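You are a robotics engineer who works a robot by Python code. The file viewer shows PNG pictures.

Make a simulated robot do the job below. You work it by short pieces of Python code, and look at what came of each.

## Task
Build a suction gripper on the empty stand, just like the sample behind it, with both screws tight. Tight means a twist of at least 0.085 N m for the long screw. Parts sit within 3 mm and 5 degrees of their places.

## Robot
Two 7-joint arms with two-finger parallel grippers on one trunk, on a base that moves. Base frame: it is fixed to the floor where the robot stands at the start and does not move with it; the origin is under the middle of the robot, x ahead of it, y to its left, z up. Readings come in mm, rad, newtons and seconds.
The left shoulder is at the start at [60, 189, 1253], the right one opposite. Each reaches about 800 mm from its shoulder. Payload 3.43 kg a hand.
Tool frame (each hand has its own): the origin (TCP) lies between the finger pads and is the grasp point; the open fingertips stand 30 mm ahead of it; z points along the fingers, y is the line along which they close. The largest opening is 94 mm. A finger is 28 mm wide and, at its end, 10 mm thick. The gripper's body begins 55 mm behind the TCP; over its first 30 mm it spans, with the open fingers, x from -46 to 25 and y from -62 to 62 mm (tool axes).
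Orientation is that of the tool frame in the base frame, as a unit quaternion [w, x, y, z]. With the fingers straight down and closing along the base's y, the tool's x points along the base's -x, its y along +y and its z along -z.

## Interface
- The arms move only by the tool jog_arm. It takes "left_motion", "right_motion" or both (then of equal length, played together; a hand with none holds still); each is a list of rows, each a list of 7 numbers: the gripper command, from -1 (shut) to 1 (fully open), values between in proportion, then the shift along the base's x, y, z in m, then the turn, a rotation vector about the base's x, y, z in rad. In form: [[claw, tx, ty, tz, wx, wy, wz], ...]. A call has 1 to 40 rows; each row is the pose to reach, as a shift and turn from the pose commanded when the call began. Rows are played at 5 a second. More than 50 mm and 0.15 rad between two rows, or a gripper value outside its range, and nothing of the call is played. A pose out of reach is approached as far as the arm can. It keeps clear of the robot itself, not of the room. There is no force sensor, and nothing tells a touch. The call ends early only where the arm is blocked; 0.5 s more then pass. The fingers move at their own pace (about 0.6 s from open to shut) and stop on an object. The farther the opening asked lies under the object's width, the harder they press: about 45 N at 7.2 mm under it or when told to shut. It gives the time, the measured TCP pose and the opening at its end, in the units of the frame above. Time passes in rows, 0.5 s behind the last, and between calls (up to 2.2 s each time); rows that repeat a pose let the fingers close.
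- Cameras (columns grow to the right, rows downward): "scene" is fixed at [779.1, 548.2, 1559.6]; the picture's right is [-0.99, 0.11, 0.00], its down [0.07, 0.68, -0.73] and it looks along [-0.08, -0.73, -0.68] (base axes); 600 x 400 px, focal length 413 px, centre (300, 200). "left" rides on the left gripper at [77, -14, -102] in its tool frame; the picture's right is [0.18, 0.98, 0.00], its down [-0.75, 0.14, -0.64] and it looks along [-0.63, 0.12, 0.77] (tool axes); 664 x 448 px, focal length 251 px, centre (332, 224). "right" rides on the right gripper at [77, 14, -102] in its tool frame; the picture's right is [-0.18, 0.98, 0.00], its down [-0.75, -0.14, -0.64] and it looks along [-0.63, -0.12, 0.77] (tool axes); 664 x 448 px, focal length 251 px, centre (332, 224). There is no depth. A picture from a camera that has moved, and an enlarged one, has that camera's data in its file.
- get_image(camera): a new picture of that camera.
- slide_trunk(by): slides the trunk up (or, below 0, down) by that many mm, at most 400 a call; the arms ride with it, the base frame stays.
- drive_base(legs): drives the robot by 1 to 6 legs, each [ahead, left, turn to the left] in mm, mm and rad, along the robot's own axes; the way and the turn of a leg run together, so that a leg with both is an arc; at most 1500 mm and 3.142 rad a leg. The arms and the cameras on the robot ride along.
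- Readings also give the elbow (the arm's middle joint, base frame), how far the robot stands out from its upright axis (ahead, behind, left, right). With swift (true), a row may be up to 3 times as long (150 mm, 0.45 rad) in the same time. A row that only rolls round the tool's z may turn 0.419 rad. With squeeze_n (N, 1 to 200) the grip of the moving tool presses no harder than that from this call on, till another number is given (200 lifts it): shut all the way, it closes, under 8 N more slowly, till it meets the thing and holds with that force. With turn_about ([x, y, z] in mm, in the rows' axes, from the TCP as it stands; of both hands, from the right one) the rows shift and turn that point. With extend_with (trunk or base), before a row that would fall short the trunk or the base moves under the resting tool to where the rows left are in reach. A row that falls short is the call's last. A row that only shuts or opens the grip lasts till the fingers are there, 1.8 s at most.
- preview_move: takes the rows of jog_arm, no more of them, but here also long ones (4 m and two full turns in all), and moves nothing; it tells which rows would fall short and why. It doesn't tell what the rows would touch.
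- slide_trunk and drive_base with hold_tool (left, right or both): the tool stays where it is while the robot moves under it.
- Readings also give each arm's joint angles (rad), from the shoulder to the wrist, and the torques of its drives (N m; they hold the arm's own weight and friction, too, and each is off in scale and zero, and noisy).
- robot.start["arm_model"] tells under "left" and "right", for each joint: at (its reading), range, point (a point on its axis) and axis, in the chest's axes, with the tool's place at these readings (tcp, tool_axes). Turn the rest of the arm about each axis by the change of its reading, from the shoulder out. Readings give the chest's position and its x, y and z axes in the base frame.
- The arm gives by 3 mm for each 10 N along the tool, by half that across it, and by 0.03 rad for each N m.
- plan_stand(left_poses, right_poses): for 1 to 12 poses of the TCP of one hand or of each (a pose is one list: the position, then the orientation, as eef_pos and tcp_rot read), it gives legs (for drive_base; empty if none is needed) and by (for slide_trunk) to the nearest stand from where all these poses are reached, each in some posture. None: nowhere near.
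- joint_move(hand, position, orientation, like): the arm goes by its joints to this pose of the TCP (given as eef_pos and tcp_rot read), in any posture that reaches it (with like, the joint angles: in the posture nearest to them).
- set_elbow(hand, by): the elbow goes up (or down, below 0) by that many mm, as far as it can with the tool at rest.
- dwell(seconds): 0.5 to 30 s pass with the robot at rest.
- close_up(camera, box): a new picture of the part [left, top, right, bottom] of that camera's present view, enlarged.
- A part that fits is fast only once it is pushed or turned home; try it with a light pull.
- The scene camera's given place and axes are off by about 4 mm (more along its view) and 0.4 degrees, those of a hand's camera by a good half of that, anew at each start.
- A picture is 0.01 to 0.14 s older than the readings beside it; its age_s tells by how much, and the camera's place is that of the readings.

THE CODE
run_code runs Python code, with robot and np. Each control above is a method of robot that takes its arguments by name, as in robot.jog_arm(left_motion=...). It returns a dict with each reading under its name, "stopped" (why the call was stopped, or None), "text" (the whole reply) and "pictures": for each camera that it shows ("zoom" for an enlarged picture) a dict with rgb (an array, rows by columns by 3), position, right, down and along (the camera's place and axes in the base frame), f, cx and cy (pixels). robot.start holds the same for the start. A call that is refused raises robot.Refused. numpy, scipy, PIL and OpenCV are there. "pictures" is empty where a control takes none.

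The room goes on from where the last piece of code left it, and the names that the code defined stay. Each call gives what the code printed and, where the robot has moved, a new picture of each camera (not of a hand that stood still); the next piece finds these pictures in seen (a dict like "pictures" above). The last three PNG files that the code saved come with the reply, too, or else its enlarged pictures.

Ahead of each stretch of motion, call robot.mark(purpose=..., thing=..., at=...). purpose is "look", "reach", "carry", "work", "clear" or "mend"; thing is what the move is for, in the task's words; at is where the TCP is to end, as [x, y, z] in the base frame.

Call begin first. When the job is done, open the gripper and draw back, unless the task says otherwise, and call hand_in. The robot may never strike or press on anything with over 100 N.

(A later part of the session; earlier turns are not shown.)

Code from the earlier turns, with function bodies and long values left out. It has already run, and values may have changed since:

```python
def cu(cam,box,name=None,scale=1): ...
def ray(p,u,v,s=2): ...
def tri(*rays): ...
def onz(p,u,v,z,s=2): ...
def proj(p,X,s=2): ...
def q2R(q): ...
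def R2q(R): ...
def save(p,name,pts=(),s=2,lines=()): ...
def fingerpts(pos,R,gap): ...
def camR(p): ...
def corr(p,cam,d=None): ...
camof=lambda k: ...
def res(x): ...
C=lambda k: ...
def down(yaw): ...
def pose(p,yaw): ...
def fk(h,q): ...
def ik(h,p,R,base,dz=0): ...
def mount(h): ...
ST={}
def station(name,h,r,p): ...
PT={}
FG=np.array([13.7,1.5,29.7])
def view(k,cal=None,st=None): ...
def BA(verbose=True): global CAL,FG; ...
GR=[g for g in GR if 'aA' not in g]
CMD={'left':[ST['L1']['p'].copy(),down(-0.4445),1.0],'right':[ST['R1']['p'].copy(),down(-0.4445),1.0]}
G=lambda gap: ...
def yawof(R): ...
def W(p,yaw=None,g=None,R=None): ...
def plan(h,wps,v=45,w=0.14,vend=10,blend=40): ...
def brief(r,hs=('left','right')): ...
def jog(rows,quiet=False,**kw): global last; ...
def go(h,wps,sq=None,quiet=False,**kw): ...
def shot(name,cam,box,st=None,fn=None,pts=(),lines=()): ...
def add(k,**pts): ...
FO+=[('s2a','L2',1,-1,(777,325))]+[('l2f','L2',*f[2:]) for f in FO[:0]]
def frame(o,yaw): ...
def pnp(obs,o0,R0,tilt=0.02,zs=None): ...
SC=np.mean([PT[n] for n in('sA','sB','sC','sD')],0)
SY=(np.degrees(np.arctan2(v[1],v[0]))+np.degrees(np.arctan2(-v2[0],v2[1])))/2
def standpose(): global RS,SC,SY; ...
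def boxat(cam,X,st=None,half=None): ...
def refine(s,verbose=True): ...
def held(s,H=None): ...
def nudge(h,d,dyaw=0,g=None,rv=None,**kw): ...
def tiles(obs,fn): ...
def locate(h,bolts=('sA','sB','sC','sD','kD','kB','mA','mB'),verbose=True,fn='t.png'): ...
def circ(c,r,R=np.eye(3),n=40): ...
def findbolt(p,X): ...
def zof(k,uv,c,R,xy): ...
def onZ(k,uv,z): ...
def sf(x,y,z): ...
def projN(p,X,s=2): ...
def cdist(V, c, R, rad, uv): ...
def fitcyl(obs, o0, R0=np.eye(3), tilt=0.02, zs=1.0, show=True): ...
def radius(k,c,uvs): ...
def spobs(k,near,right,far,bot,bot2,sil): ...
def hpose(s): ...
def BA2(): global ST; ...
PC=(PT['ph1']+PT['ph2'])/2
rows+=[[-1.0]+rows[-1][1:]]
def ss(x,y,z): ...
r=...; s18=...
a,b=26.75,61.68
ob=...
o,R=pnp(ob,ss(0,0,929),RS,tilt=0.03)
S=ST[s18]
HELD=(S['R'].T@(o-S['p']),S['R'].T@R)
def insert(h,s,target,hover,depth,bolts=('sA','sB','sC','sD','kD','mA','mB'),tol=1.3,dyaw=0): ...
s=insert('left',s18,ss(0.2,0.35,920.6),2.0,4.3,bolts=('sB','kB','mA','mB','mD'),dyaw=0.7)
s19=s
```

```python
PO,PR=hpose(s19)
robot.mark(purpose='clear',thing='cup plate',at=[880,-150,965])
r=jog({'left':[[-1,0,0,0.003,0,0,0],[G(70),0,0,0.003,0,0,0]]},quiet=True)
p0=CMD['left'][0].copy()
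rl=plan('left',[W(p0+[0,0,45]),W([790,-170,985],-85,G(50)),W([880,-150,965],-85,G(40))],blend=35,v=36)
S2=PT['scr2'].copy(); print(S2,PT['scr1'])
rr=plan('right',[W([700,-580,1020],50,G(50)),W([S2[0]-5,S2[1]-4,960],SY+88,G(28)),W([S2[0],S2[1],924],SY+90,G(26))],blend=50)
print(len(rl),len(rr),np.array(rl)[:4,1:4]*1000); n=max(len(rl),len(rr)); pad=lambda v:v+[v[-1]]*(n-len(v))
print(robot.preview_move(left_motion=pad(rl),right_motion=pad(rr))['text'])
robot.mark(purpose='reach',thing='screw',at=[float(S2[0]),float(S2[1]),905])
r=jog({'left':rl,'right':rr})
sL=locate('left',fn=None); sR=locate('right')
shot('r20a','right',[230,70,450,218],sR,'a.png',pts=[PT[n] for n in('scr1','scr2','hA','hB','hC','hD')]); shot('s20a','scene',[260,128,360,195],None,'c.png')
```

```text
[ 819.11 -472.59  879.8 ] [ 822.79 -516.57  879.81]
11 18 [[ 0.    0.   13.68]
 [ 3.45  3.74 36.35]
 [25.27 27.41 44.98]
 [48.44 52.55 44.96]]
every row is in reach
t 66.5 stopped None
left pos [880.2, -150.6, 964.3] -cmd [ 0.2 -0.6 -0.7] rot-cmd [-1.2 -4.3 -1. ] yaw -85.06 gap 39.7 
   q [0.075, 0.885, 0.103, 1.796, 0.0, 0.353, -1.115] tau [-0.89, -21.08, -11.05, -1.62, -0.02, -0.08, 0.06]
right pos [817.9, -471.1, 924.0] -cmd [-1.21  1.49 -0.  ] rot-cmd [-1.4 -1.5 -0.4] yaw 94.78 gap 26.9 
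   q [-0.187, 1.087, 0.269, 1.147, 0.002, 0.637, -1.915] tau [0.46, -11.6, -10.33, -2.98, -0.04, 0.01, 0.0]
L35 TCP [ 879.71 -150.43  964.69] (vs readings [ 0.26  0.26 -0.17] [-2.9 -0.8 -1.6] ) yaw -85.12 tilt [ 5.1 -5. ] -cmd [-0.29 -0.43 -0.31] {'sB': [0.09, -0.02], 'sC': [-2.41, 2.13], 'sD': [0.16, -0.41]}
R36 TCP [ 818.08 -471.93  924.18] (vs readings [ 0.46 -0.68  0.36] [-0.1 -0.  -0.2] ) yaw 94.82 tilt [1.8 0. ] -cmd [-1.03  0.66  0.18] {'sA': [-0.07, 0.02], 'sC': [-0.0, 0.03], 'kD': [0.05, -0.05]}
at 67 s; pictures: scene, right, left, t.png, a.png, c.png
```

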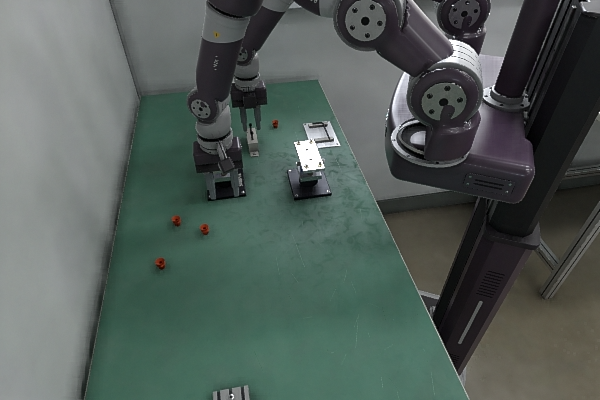

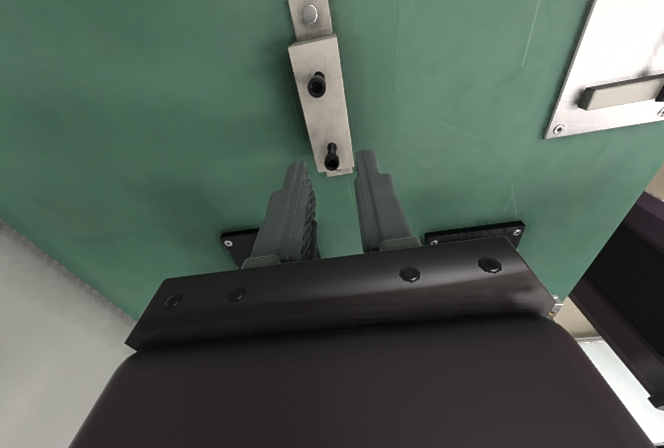

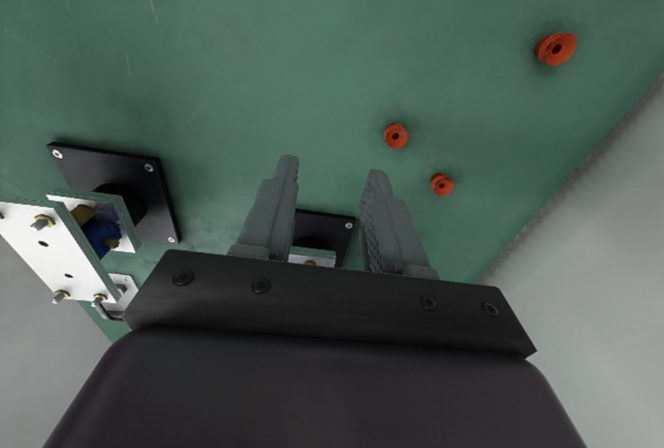

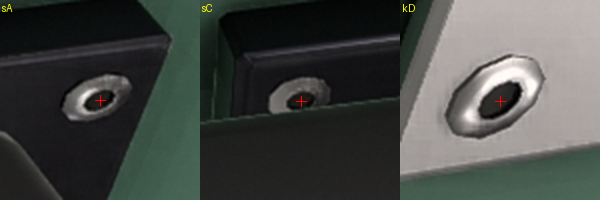

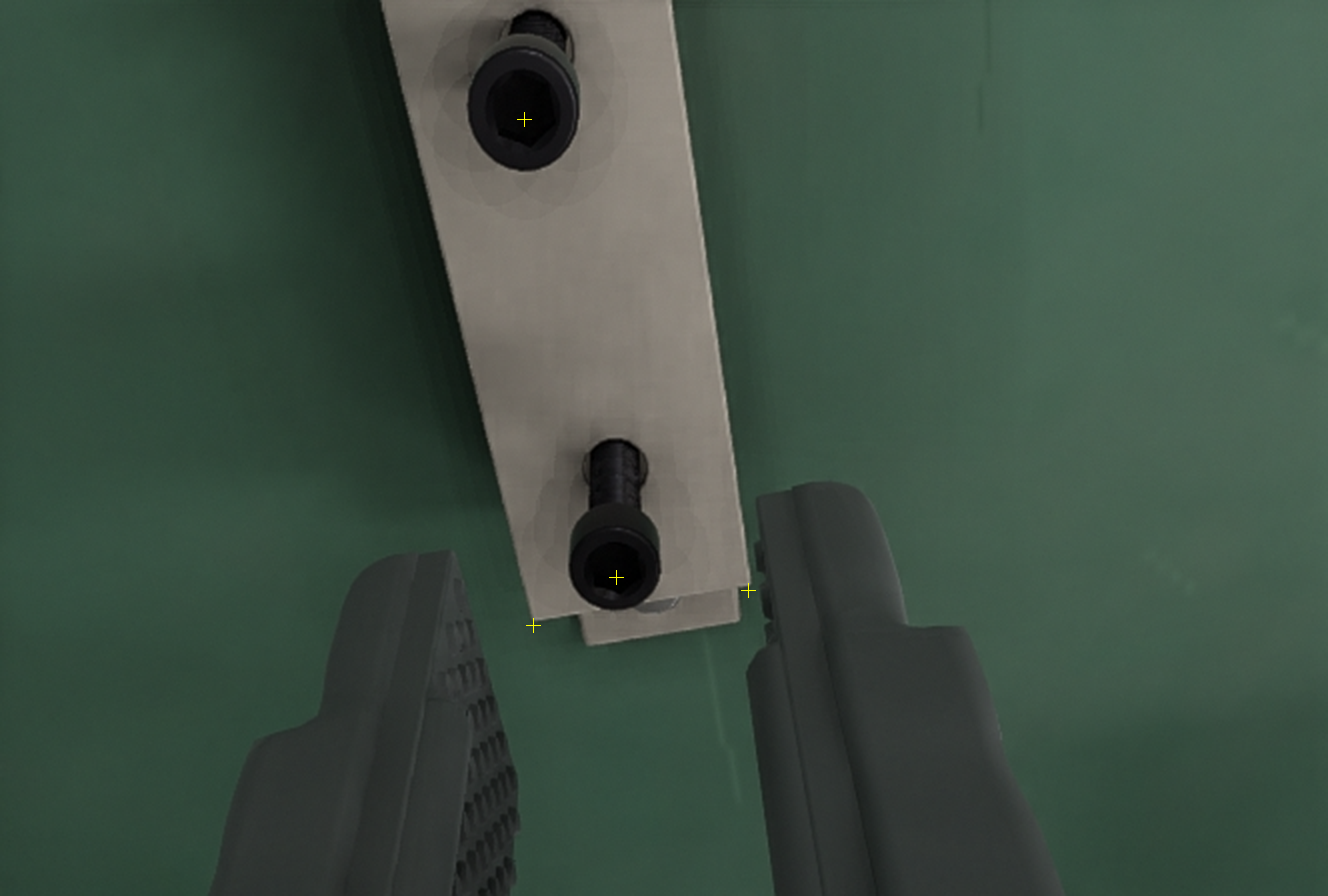

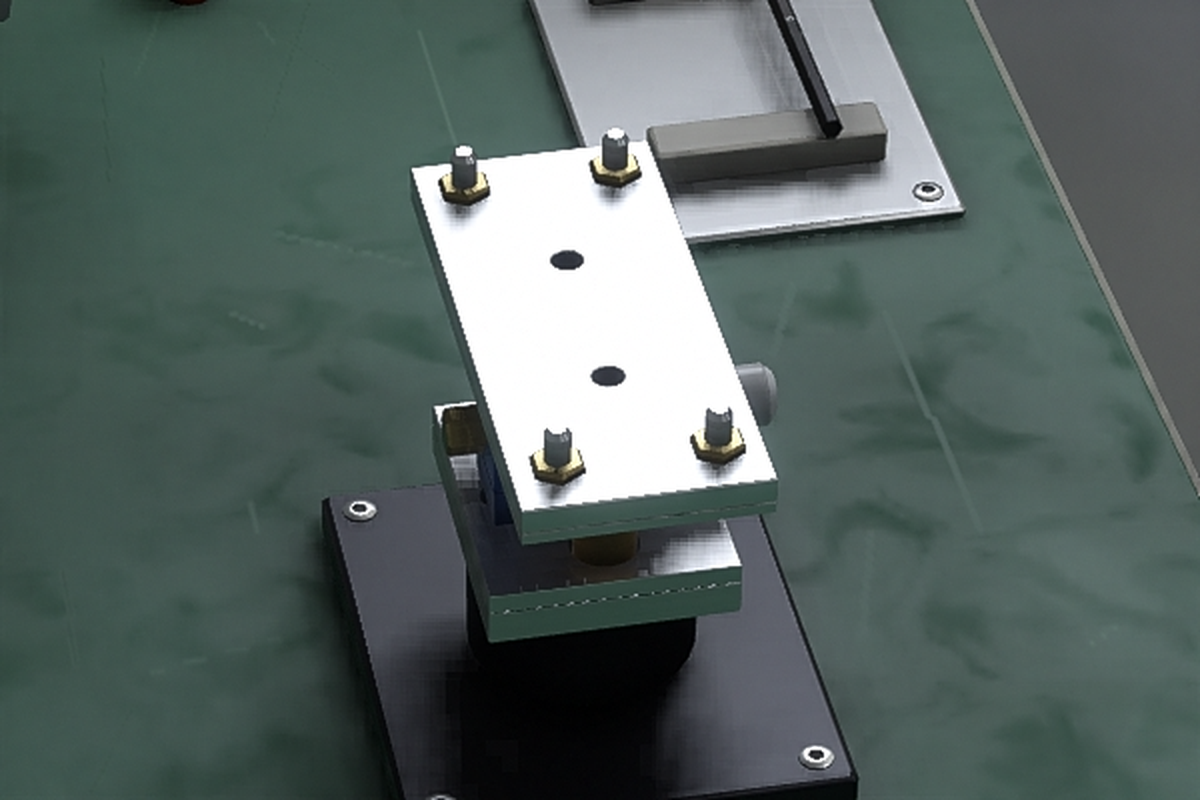

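```python
shot('r20b','right',[200,20,600,290],sR,'a.png'); shot('l20a','left',[0,135,280,324],sL,'b.png'); shot('s20b','scene',[205,95,305,162],None,'c.png')
```

```text
at 67 s; pictures: a.png, b.png, c.png
```

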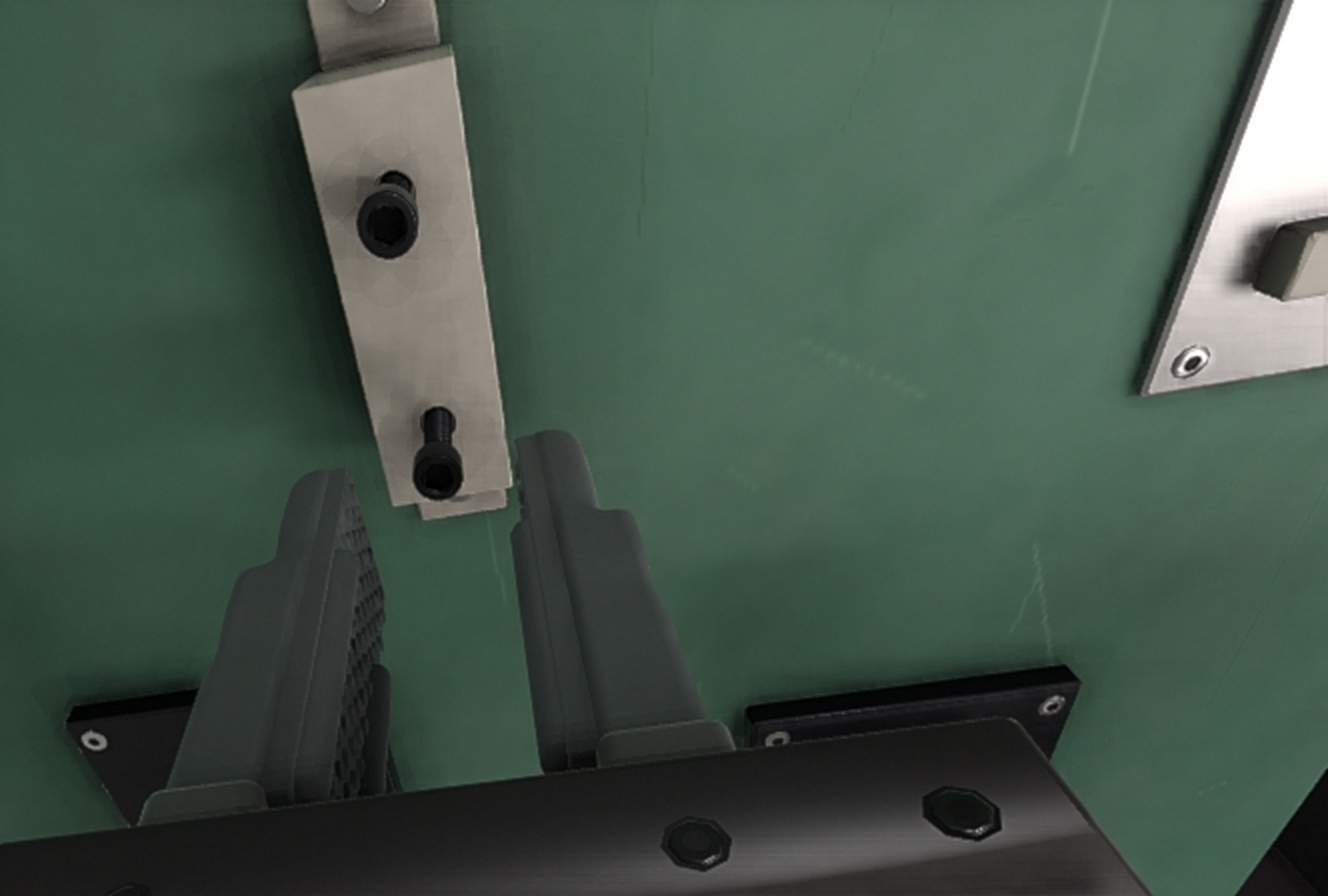

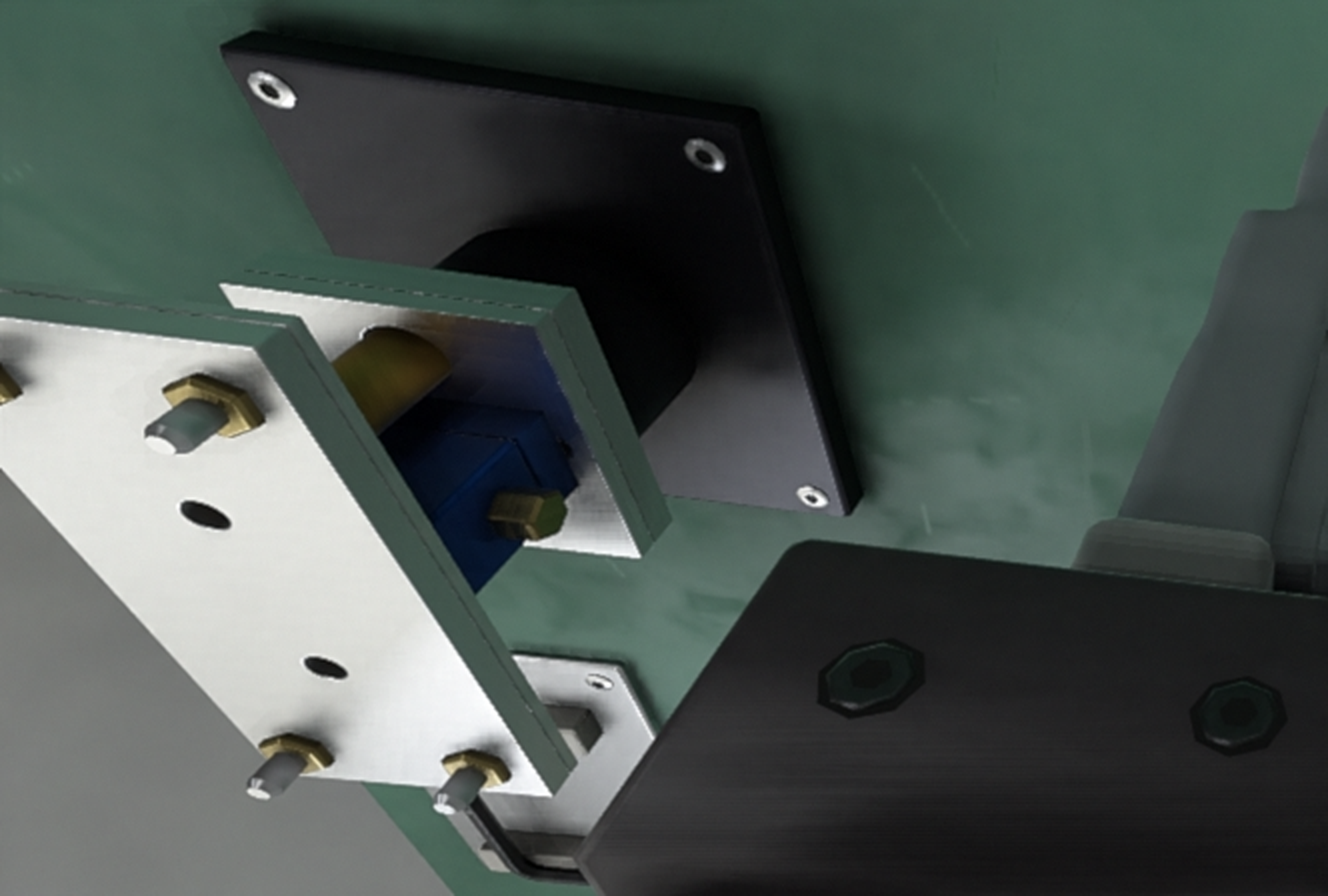

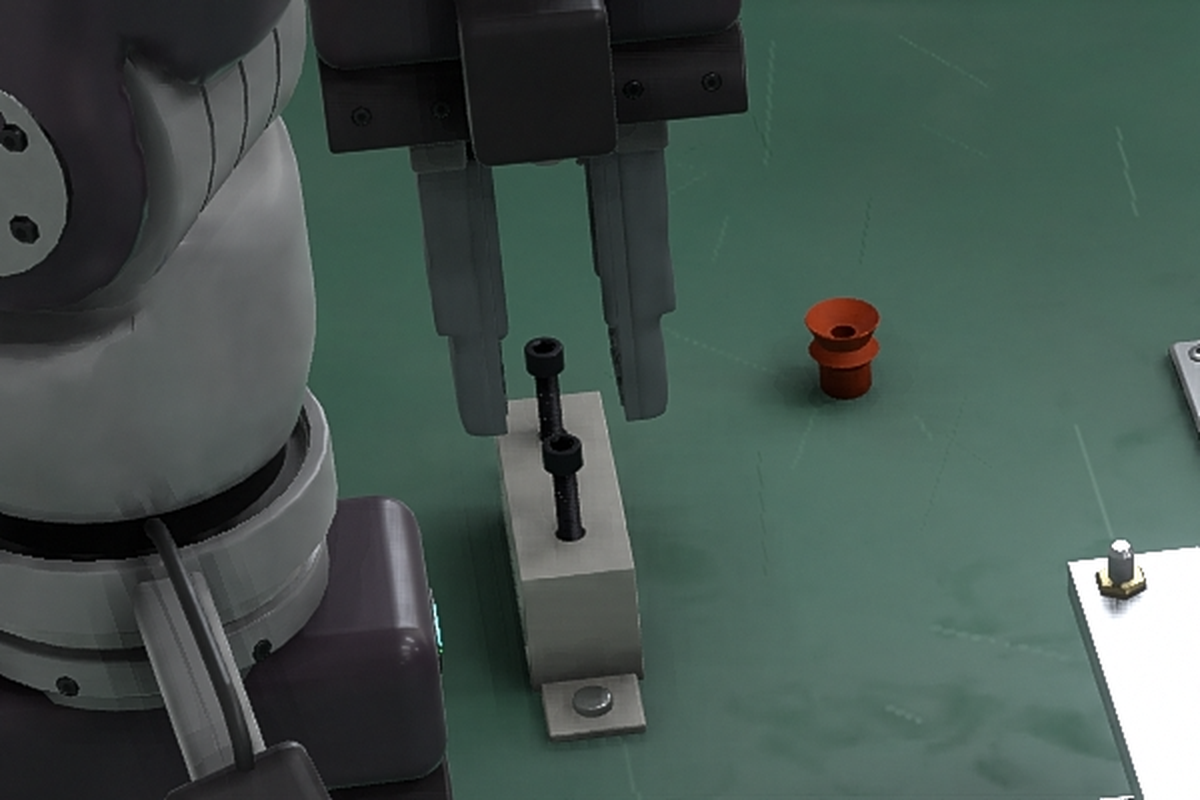

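```python
add('r20a',scr2=(615,568),scr1=(524,110),hD=(533,620),hB=(749,585))
add('r20b',hC=(292,93),hA=(453,56),kD=(1191,361),sA=(1051,706),sC=(777,740),mC=(94,741))
add('l20a',sB=(269,90),sD=(703,156),sC=(811,497),kD=(598,683),Hp=(206,515),Hm=(326,668),Npp=(160,445),Nmm=(258,794),Npm=(443,808),Ppp=(255,348),Ppm=(553,796))
add('s20a',Hp=(608,376),Hm=(567,260),Npp=(558,432),Nmm=(615,134),Npm=(464,151),Ppp=(522,511),Ppm=(412,168))
add('s20b',scr1=(544,345),scr2=(563,440))
FO+=[('r20a',sR,1,-1,(454,550)),('r20a',sR,1,1,(756,497)),('s20b',sR,-1,-1,(507,434)),('s20b',sR,-1,1,(626,421))]
GR+=[['Hp','Hm','Ppp','Ppm']]
BA2(); standpose()
for n in('scr1','scr2','hA'): print(n,PT[n])
for n in('Hp','Hm','Npp','Nmm','Npm','Ppp','Ppm'): print(n,RS.T@(PT[n]-SC*[1,1,0]))
S=ST[sR]; print('screw in tool frame',S['R'].T@(PT['scr2']-S['p']),'hole',onZ('r20a',(615,467),PT['hA'][2]),onZ('s20b',(570,533),PT['hA'][2]))
```

```text
cost 93.1 dof 402 outliers [('hB', 'l2b', [-2.7, -1.0]), ('scr2', 's20b', [-0.6, 3.8]), ('apn', 'r_pl', [0.3, 3.3]), ('apf', 'r_pl', [-0.5, 3.6]), ('ad1b', 'r_pl', [-1.5, -2.8]), ('Npp', 's20a', [-0.1, -2.7])]
{'scene': [-2.396, 4.1282, 4.5378, 0.0016, -0.0057, 0.0002], 'left': [-0.0167, -0.7566, 0.8661, -0.0017, 0.0008, 0.0069], 'right': [-1.4873, 2.2304, 2.8671, -0.0027, 0.0032, -0.0006]} [13.59  0.98 29.74]
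L0 [ 478.18  165.34 1036.36] [ 0.12  0.86 -0.96] [-0.81 -1.15  0.06] [-0.92 -0.53  0.12] [ 0.63 -0.41  1.87]
R0 [ 322.63 -433.56 1083.55] [0.07 0.16 0.05] [-0.37  0.01  0.14] [-0.34 -0.87  0.25] [0.32 0.43 0.07]
L1 [ 868.76 -205.01 1035.9 ] [-0.26  0.91 -0.5 ] [ 1.91 -0.46 -0.6 ] [0.83 0.48 1.03] [-1.37  0.13  0.61]
R1 [ 471.43 -678.69 1083.63] [ 0.27 -0.11 -0.13] [-0.19  0.13  1.27] [1.15 0.87 0.04] [-0.28 -0.45 -0.09]
L2 [699.14  -0.9  897.4 ] [ 0.06 -0.1  -0.1 ] [-0.16 -0.9   0.35] [-0.67  0.66 -1.52] [-0.35 -0.46 -0.18]
L4 [ 672.62 -295.45  911.52] [-0.42  1.25 -0.62] [-0.22  0.18  0.13] [0.29 1.46 1.13] [0.21 0.66 0.62]
L16 [ 674.35 -298.58  929.15] [-0.15 -0.62  0.05] [ 0.21 -0.17  0.14] [ 1.28  0.75 -1.01] [-0.38 -1.45 -0.11]
L21 [ 548.06 -282.76  911.74] [0.04 0.36 0.66] [ 0.3  -0.78  1.14] [-1.44 -2.33 -0.97] [ 0.9   0.03 -0.98]
L23 [ 675.62 -326.02  939.66] [ 0.48  0.42 -0.16] [ 1.03  0.01 -0.06] [ 0.14 -1.15  0.36] [0.1  0.48 0.16]
L28 [ 671.53 -270.67  940.54] [ 0.07  0.37 -0.94] [-1.16 -0.47 -0.67] [0.74 1.31 1.86] [-0.7  -0.04 -0.12]
L30 [ 671.58 -268.53  929.14] [-0.38  0.63  0.16] [-0.2  -0.01  1.1 ] [ 0.32 -2.18 -0.22] [-0.19 -0.08 -0.92]
L31 [907.64  52.78 890.4 ] [ 1.46  0.02 -0.9 ] [0.29 0.28 1.64] [ 0.01 -0.54 -0.74] [-0.03 -0.33  0.78]
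L35 [ 879.96 -150.39  964.99] [ 0.24 -0.21 -0.69] [-1.26 -0.39  0.43] [ 1.61  0.05 -0.48] [-0.21 -0.05  0.63]
R36 [ 817.79 -471.19  924.2 ] [ 0.11  0.09 -0.2 ] [-0.45 -0.21 -0.55] [-1.62  0.08 -1.6 ] [ 1.4  -0.58 -0.  ]
stand [ 673.95 -296.67  830.9 ] 4.7853717377533505
scr1 [ 822.54 -516.57  879.84]
scr2 [ 818.9  -472.77  879.71]
hA [ 810.45 -535.26  853.68]
Hp [ -0.32  21.89 918.61]
Hm [ -0.07 -20.2  918.61]
Npp [ 16.43  51.35 929.66]
Nmm [-16.43 -48.63 930.11]
Npm [ 17.32 -48.22 930.14]
Ppp [ 26.13  62.75 918.61]
Ppm [ 26.88 -60.49 918.61]
screw in tool frame [ 1.67 -0.9  44.49] hole [ 818.96 -472.8   853.68] [ 819.2  -472.72  853.68]
at 67 s; pictures: none, as the robot has not moved
```

```python
CMD['right'][0]=ST[sR]['p'].copy()
S2=PT['scr2'].copy()
r=go('right',[W([S2[0],S2[1],904.3],g=G(18))],v=12,vend=3)
sR=locate('right',bolts=('sA','kD','mC','sC'),fn=None); S=ST[sR]
shot('r21a','right',[270,130,395,214],sR,'a.png',pts=[S2,S['p']+S['R']@[0,0,24.6]]); shot('s21b','scene',[205,95,305,162],None,'c.png')
print(S['R'].T@(S2-S['p']))
```

```text
t 67.6 stopped None
right pos [820.6, -473.3, 905.0] -cmd [ 1.7  -0.53  0.7 ] rot-cmd [1.2 4.3 2.4] yaw 94.94 gap 17.7 
   q [-0.185, 1.152, 0.26, 1.094, 0.002, 0.635, -1.916] tau [-0.08, -12.34, -9.71, -2.87, -0.02, -0.15, 0.01]
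R37 TCP [ 819.97 -473.39  905.59] (vs readings [-0.59 -0.45  0.31] [-0.1  0.2  0.2] ) yaw 94.92 tilt [-2.9  1.6] -cmd [ 1.07 -0.61  1.29] {'kD': [0.01, -0.0]}
[-0.65  0.94 25.88]
at 68 s; pictures: scene, right, a.png, c.png
```

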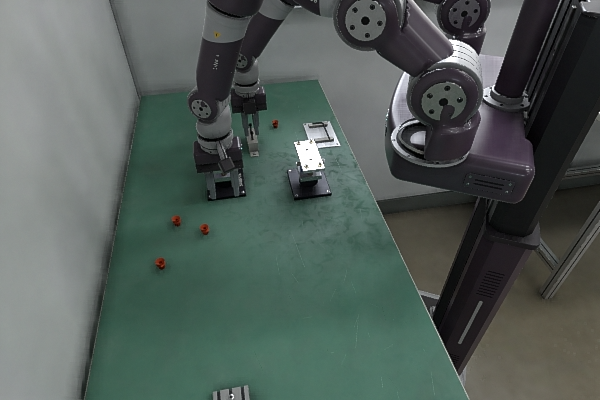

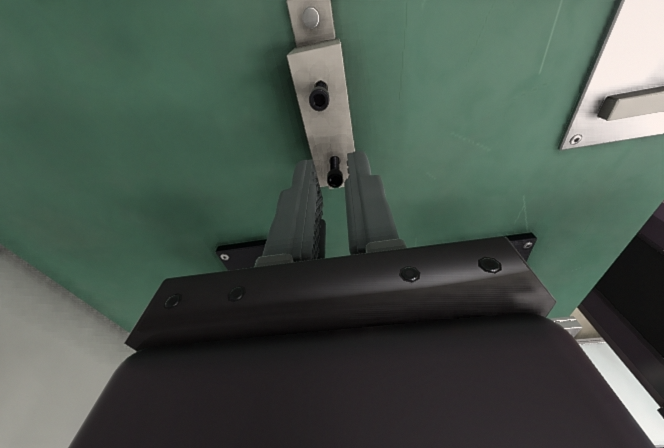

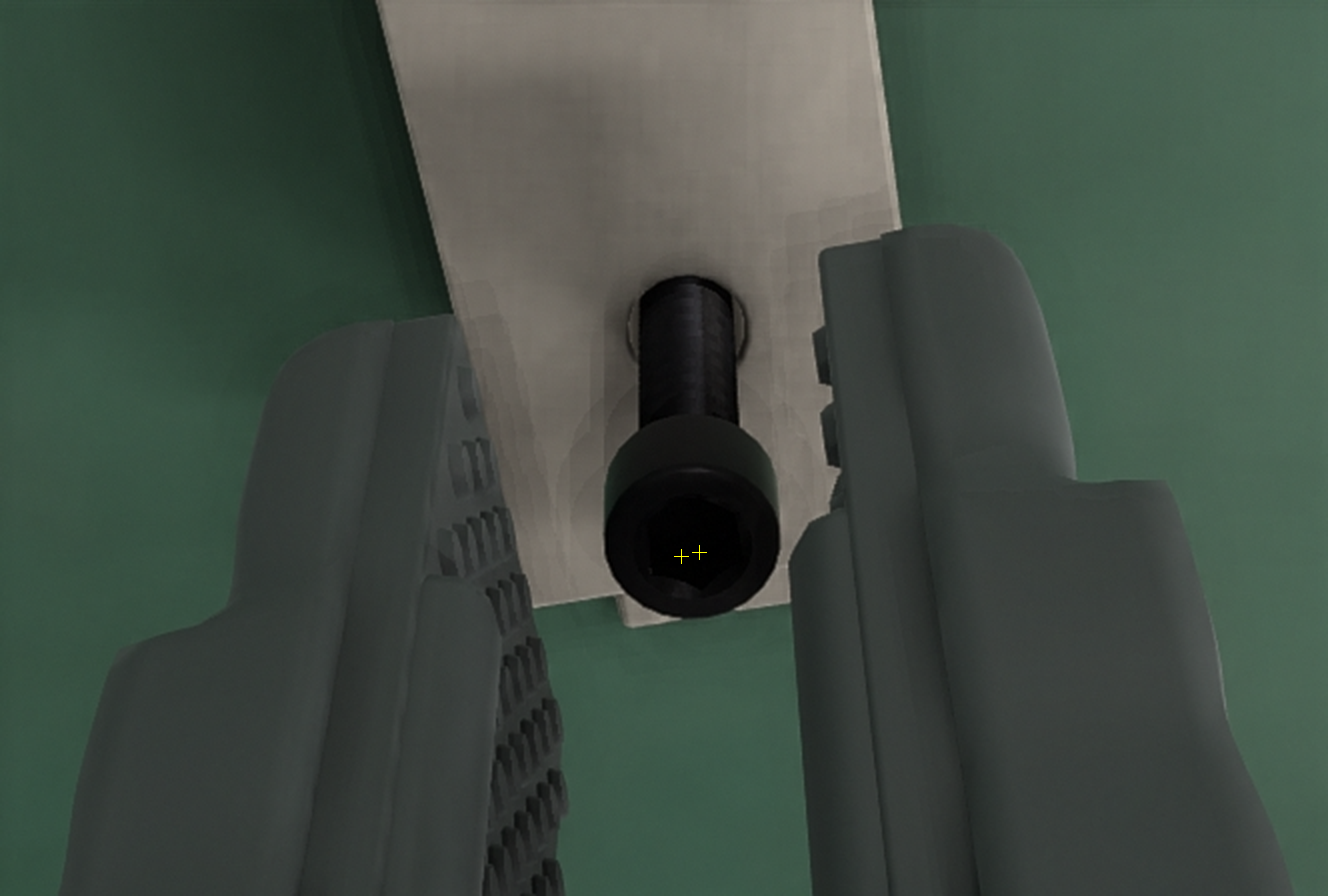

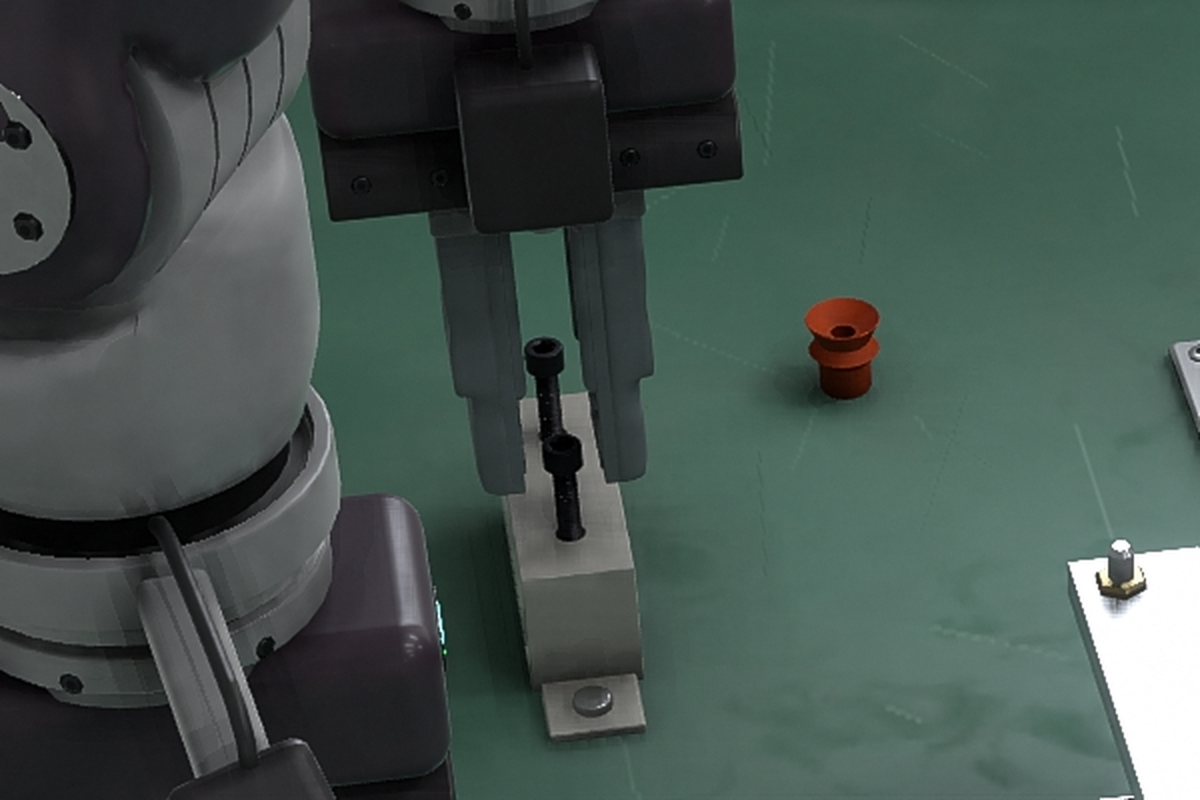

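```python
ST[sR]['obs']+=[('r21a','scr2',np.array([692,543.])),('r21a','hD',np.array([534,608.]))]; refine(sR); S=ST[sR]
print('head in tool frame',S['R'].T@(S2-S['p']))
print('scene check',[(proj(view('s21b'),S['p']+S['R']@[-FG[0],sy*(S['gap']/2+FG[1]),FG[2]])).round(1) for sy in(-1,1)],'seen (524,493),(606,484)')
d=np.array([S2[0],S2[1],904.3])-S['p']; print(d)
row=[G(18),*(d/1000),0,0,0]
r=jog({'right':[row,[-1.0]+row[1:]]})
shot('r22a','right',[270,130,395,214],'R22x','b.png')
HP=PT['Hp'].copy(); HM=PT['Hm'].copy()
if 7<r['right_finger_gap']<11.5:
    robot.mark(purpose='carry',thing='screw',at=[float(HP[0]),float(HP[1]),953])
    p0=CMD['right'][0].copy()
    rows=plan('right',[W(p0+[0,0,42])],v=22,vend=22)
    r=go('right',[W(p0+[0,0,75]),W([745,-370,1020],140),W([HP[0],HP[1],1025],165),W([HP[0],HP[1],1009],165)],blend=22,v=36)
    sR=locate('right')
    shot('r23a','right',[240,90,440,225],sR,'a.png'); shot('s23a','scene',[260,110,360,177],None,'c.png')
```

```text
R37 TCP [ 819.83 -473.08  905.74] (vs readings [-0.73 -0.14  0.46] [-0.4 -0.8  1.2] ) yaw 94.97 tilt [-1.9  1.2] -cmd [ 0.93 -0.3   1.44] {'kD': [-0.01, -0.11], 'scr2': [0.29, 0.19], 'hD': [-0.19, -0.0]}
head in tool frame [-0.35  0.85 26.03]
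scene check [array([525.3, 491.9]), array([606.5, 482.8])] seen (524,493),(606,484)
[-0.93  0.3  -1.44]
t 68.3 stopped None
right pos [818.3, -472.5, 904.8] -cmd [ 0.32 -0.03  1.94] rot-cmd [1.4 1.5 2.4] yaw 94.94 gap 8.0 
   q [-0.185, 1.148, 0.265, 1.101, 0.0, 0.628, -1.916] tau [0.08, -11.53, -10.03, -3.23, -0.01, 0.02, -0.03]
t 71.6 stopped None
right pos [673.4, -274.6, 1010.9] -cmd [1.6  0.29 1.9 ] rot-cmd [-1.7  2.2  1.2] yaw 165.07 gap 8.0 
   q [-0.653, 0.475, 0.449, 1.897, -0.003, 0.321, -2.67] tau [-0.12, -8.18, -8.22, -1.98, -0.05, -0.01, -0.06]
R38 TCP [ 672.3  -275.67 1010.02] (vs readings [-0.52 -0.66 -0.72] [0.2 0.2 0.3] ) yaw 165.13 tilt [-2.1 -1.3] -cmd [ 0.49 -0.79  1.02] {'sC': [0.08, -0.01], 'sD': [-0.01, 0.02], 'kD': [-0.12, 0.04], 'kB': [0.08, -0.06]}
at 72 s; pictures: scene, right, t.png, a.png, c.png
```

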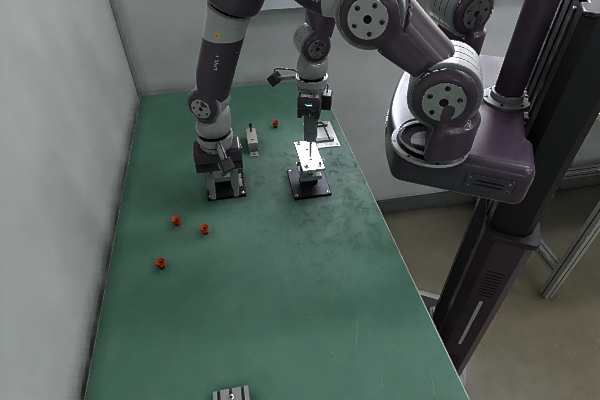

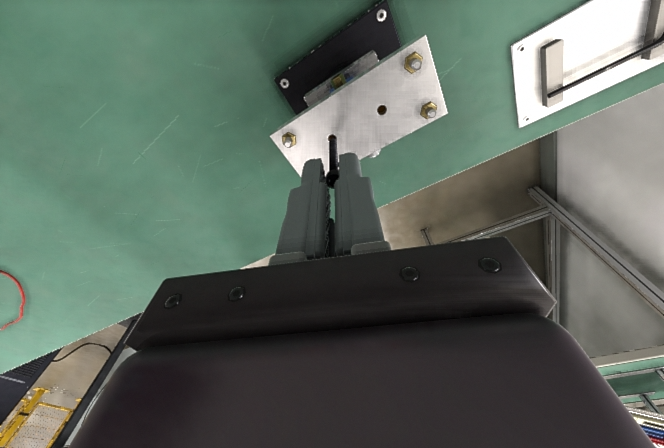

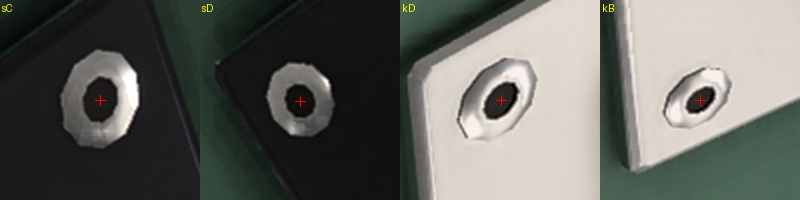

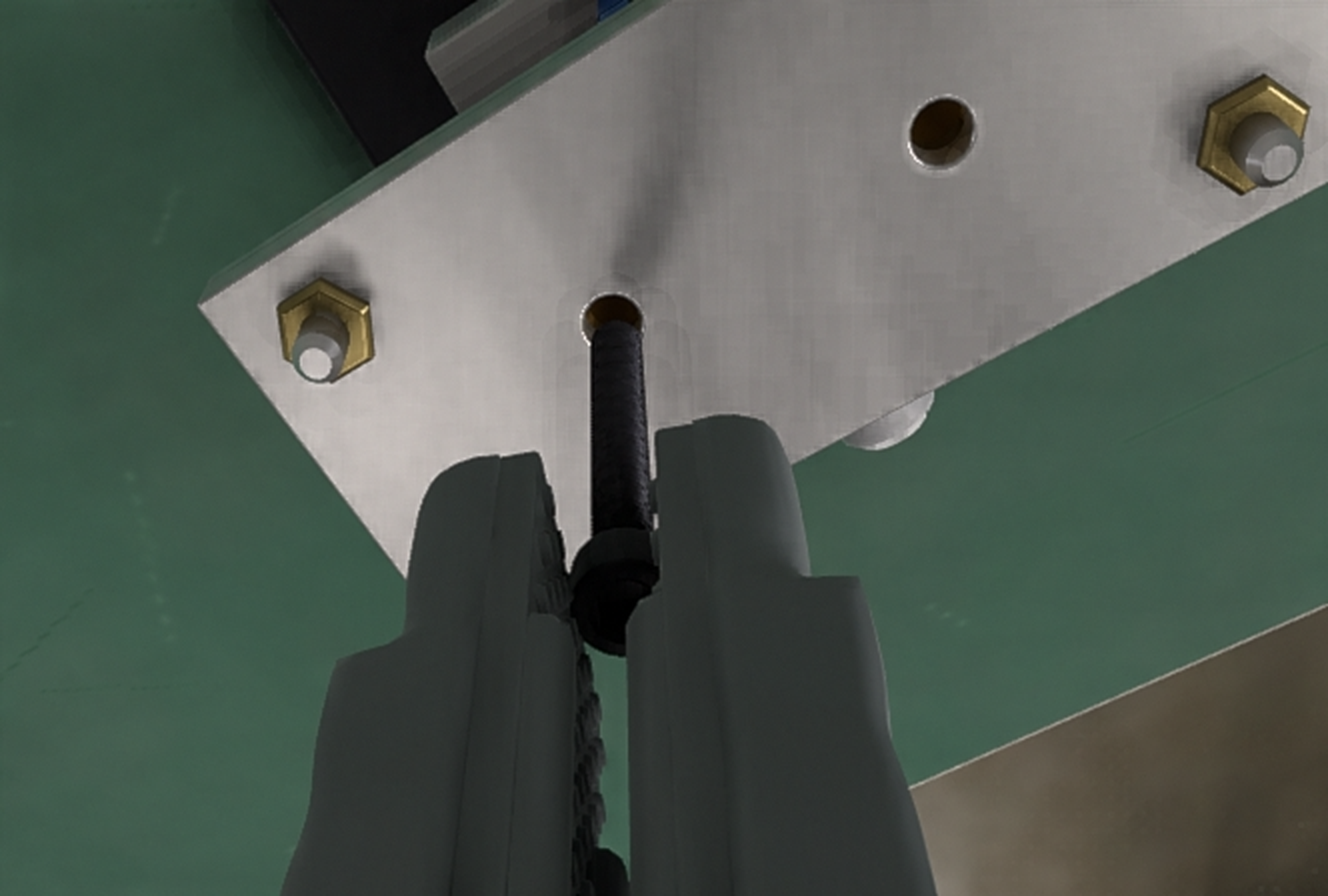

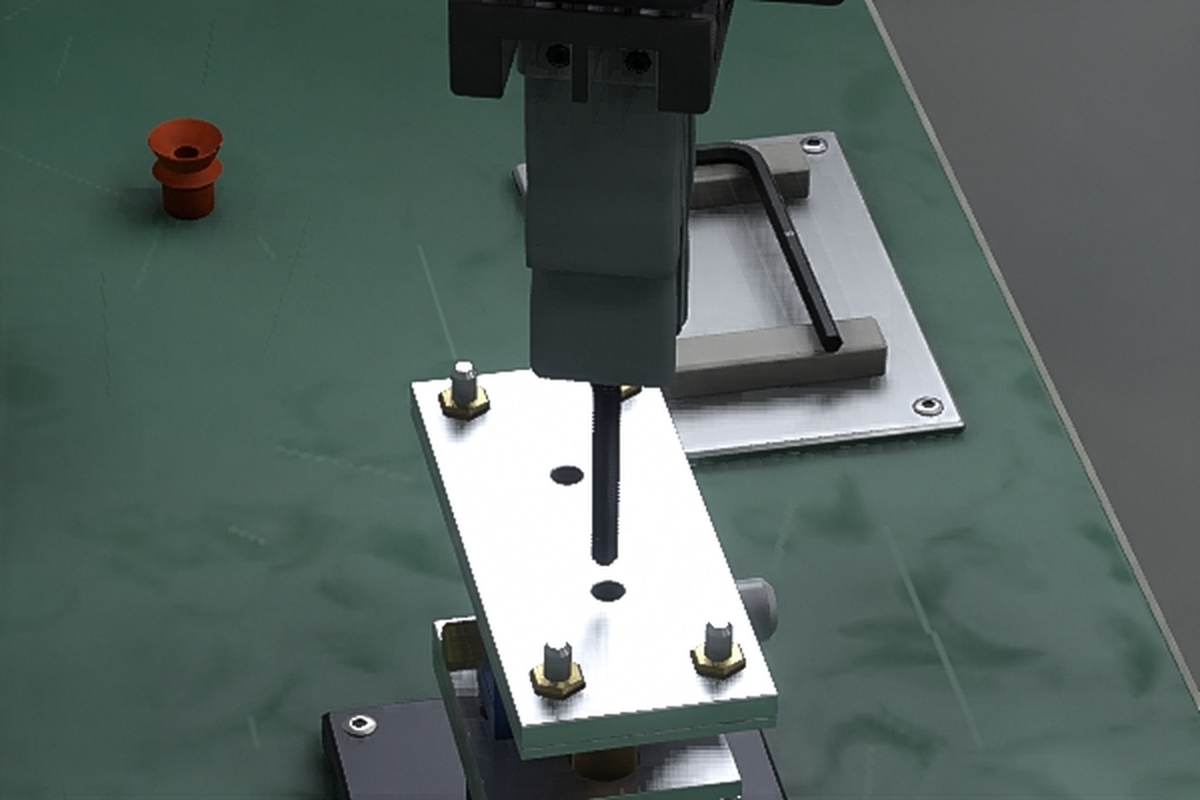

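```python
ST[sL]['obs']=[]
shot('l23a','left',[0,215,150,316],sL,'a.png')
shot('r23b','right',[285,120,395,194],sR,'b.png',pts=[HP])
```

```text
at 72 s; pictures: a.png, b.png
```

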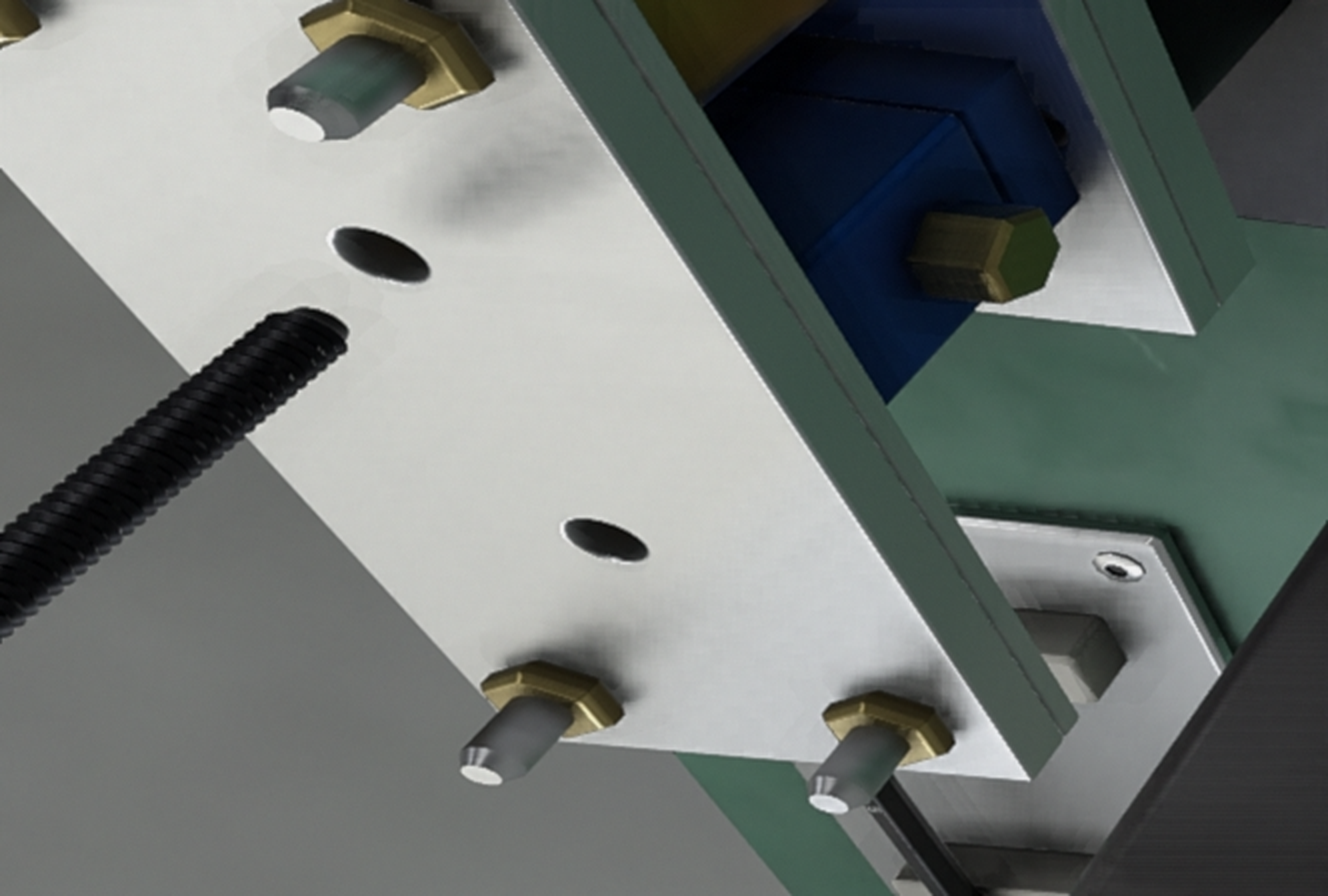

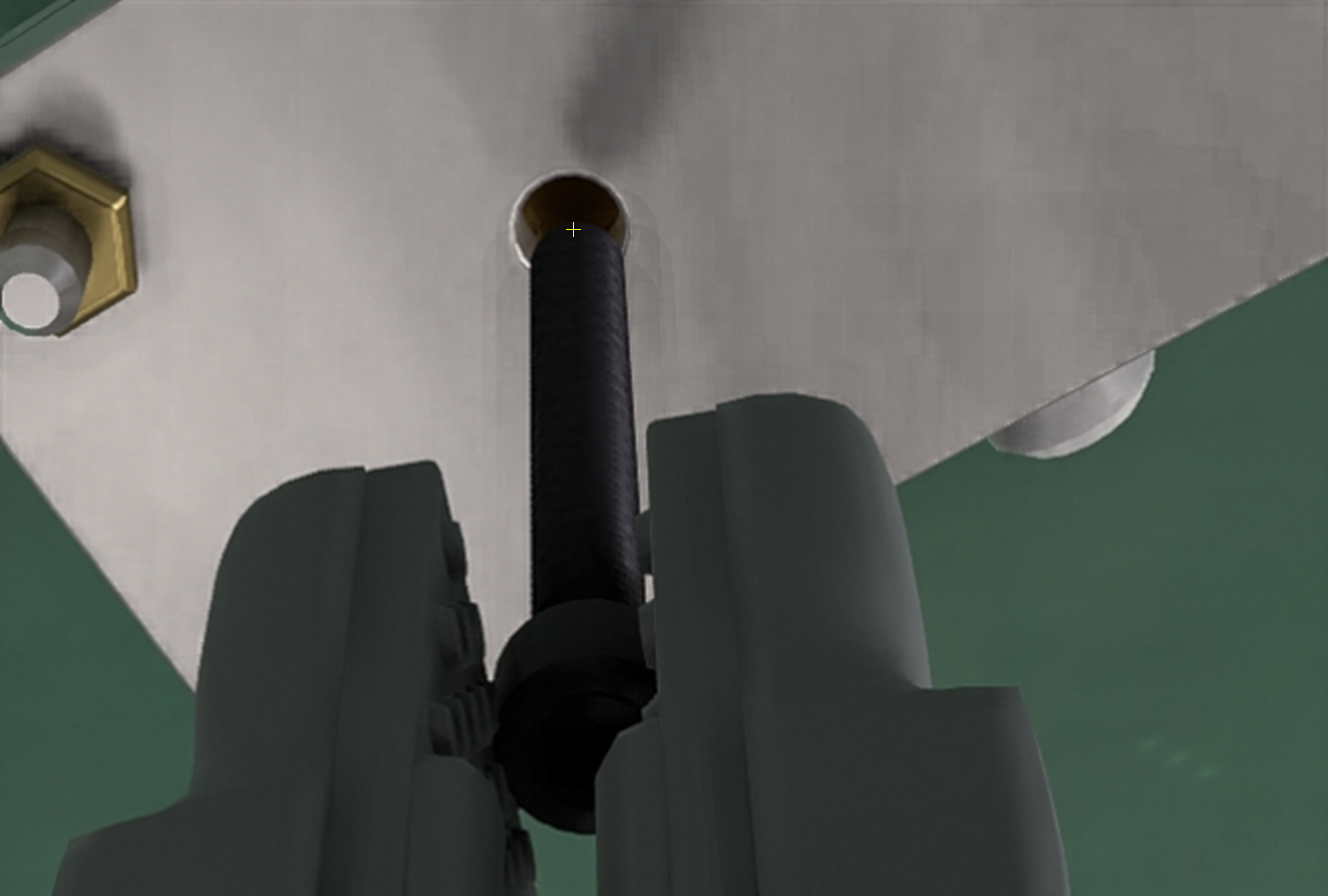

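```python
ST[sR]['obs']+=[('r23a',n,np.array(uv,float)) for n,uv in dict(Hp=(612,323),Hm=(942,132),Npp=(316,364),Nmm=(1279,164),Ppp=(199,304)).items()]; refine(sR)
print('hole check left',proj(view('l23a'),HP),'(380,255) scene',proj(view('s23a'),HP),'(608,591)')
ob=[('r23b','s',2.95,(530,300)),('r23b','s',2.95,(626,300)),('r23b','s',2.95,(532,580)),('r23b','s',2.95,(637,490)),('r23b','e',0.5,2.6,(577,223)),
('s23a','s',2.95,(591.5,540)),('s23a','s',2.95,(618,540)),('s23a','s',2.95,(593,400)),('s23a','s',2.95,(621,400)),('s23a','e',0,2.3,(604,566)),
('l23a','s',2.95,(240,336)),('l23a','s',2.95,(310,383)),('l23a','s',2.95,(10,523)),('l23a','s',2.95,(20,628)),('l23a','e',0,2.3,(325,311))]
o,R=fitcyl(ob,HP+[0,0,7],tilt=0.05,zs=5)
print('tip to hole',RS.T@(o-HP))
x,e=tri(ray(view('r23b'),588,752),(o,R[:,2])); print('head top',x,e,'length overall',np.linalg.norm(x-o))
S=ST[sR]; HELD=(S['R'].T@(o-S['p']),S['R'].T@R); print('in hand',HELD[0],S['R'].T@(x-S['p']))
```

```text
R38 TCP [ 672.25 -275.68 1010.17] (vs readings [-0.57 -0.67 -0.57] [ 0.4 -0.1  0.4] ) yaw 165.13 tilt [-1.8 -1.1] -cmd [ 0.45 -0.8   1.17] {'sC': [0.1, -0.01], 'sD': [0.05, -0.04], 'kD': [-0.15, 0.04], 'kB': [0.06, -0.07], 'Hp': [0.29, 0.1], 'Hm': [0.43, -0.0], 'Npp': [-0.19, 0.05], 'Nmm': [-0.24, -0.1], 'Ppp': [-0.12, 0.05]}
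hole check left [384.55 254.97] (380,255) scene [607.97 591.24] (608,591)
cyl [ 672.62 -275.43  926.53] axis [-2.6 -7.2] res [-0.5 -0.2 -1.  -1.4  0.5 -1.  -0.8 -0.2 -0.6 -0.3  0.5 -0.6 -0.4 -0.3 -0.1] sd [0.08 0.07 0.11]
tip to hole [ 0.77 -0.61  7.92]
head top [ 672.52 -275.74  985.98] [0.13 0.13] length overall 59.44971059814163
in hand [ 0.42 -0.46 83.64] [ 0.31 -0.05 24.19]
at 72 s; pictures: none, as the robot has not moved
```

```python
HP=PT['Hp']+[-0.1,0.28,0]; HM=PT['Hm']+[-0.1,0.3,0]
sR=insert('right',sR,HP,1.8,5.0,bolts=('sC','sD','kD','kB'),tol=0.8)
shot('r24b','right',[285,120,395,194],sR,'b.png',pts=[HP]); shot('l24a','left',[0,215,150,316],sL,'a.png')
```

```text
R39 TCP [ 672.19 -274.41 1004.58] (vs readings [ 1.88 -0.3  -0.25] [ 0.4 -0.6  0.5] ) yaw 165.08 tilt [-2.8 -1.3] -cmd [ 1.31 -0.34  1.7 ] {'sC': [0.11, -0.05], 'sD': [-0.07, 0.06], 'kD': [-0.06, 0.03], 'kB': [0.03, -0.07]}
hover offset [0.81 0.37 2.33]
R40 TCP [ 671.41 -274.56 1003.84] (vs readings [ 1.9   0.11 -0.11] [ 0.4 -0.4 -0. ] ) yaw 165.09 tilt [-2.2 -0.9] -cmd [ 1.3  -0.06  0.96] {'sC': [0.11, -0.04], 'sD': [-0.09, 0.03], 'kD': [-0.07, 0.03], 'kB': [0.03, -0.03]}
hover offset [0.07 0.31 1.59]
t 73.8 stopped None
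right pos [671.6, -273.5, 997.5] -cmd [1.53 1.26 1.21] rot-cmd [-1.7  2.2  1.2] yaw 165.07 gap 8.0 
   q [-0.654, 0.504, 0.466, 1.883, -0.003, 0.288, -2.667] tau [0.11, -8.09, -8.04, -2.08, 0.01, -0.17, -0.07]
R41 TCP [ 670.93 -274.85  997.75] (vs readings [-0.46 -0.83  0.41] [-0.1  0.1  0.1] ) yaw 165.06 tilt [-2.7 -1.3] -cmd [ 0.86 -0.09  1.46] {'sC': [0.08, -0.03], 'sD': [-0.05, 0.04], 'kD': [-0.06, 0.03], 'kB': [0.05, -0.03]}
end offset [-0.48  0.03 -4.5 ]
at 74 s; pictures: scene, right, t.png, b.png, a.png
```

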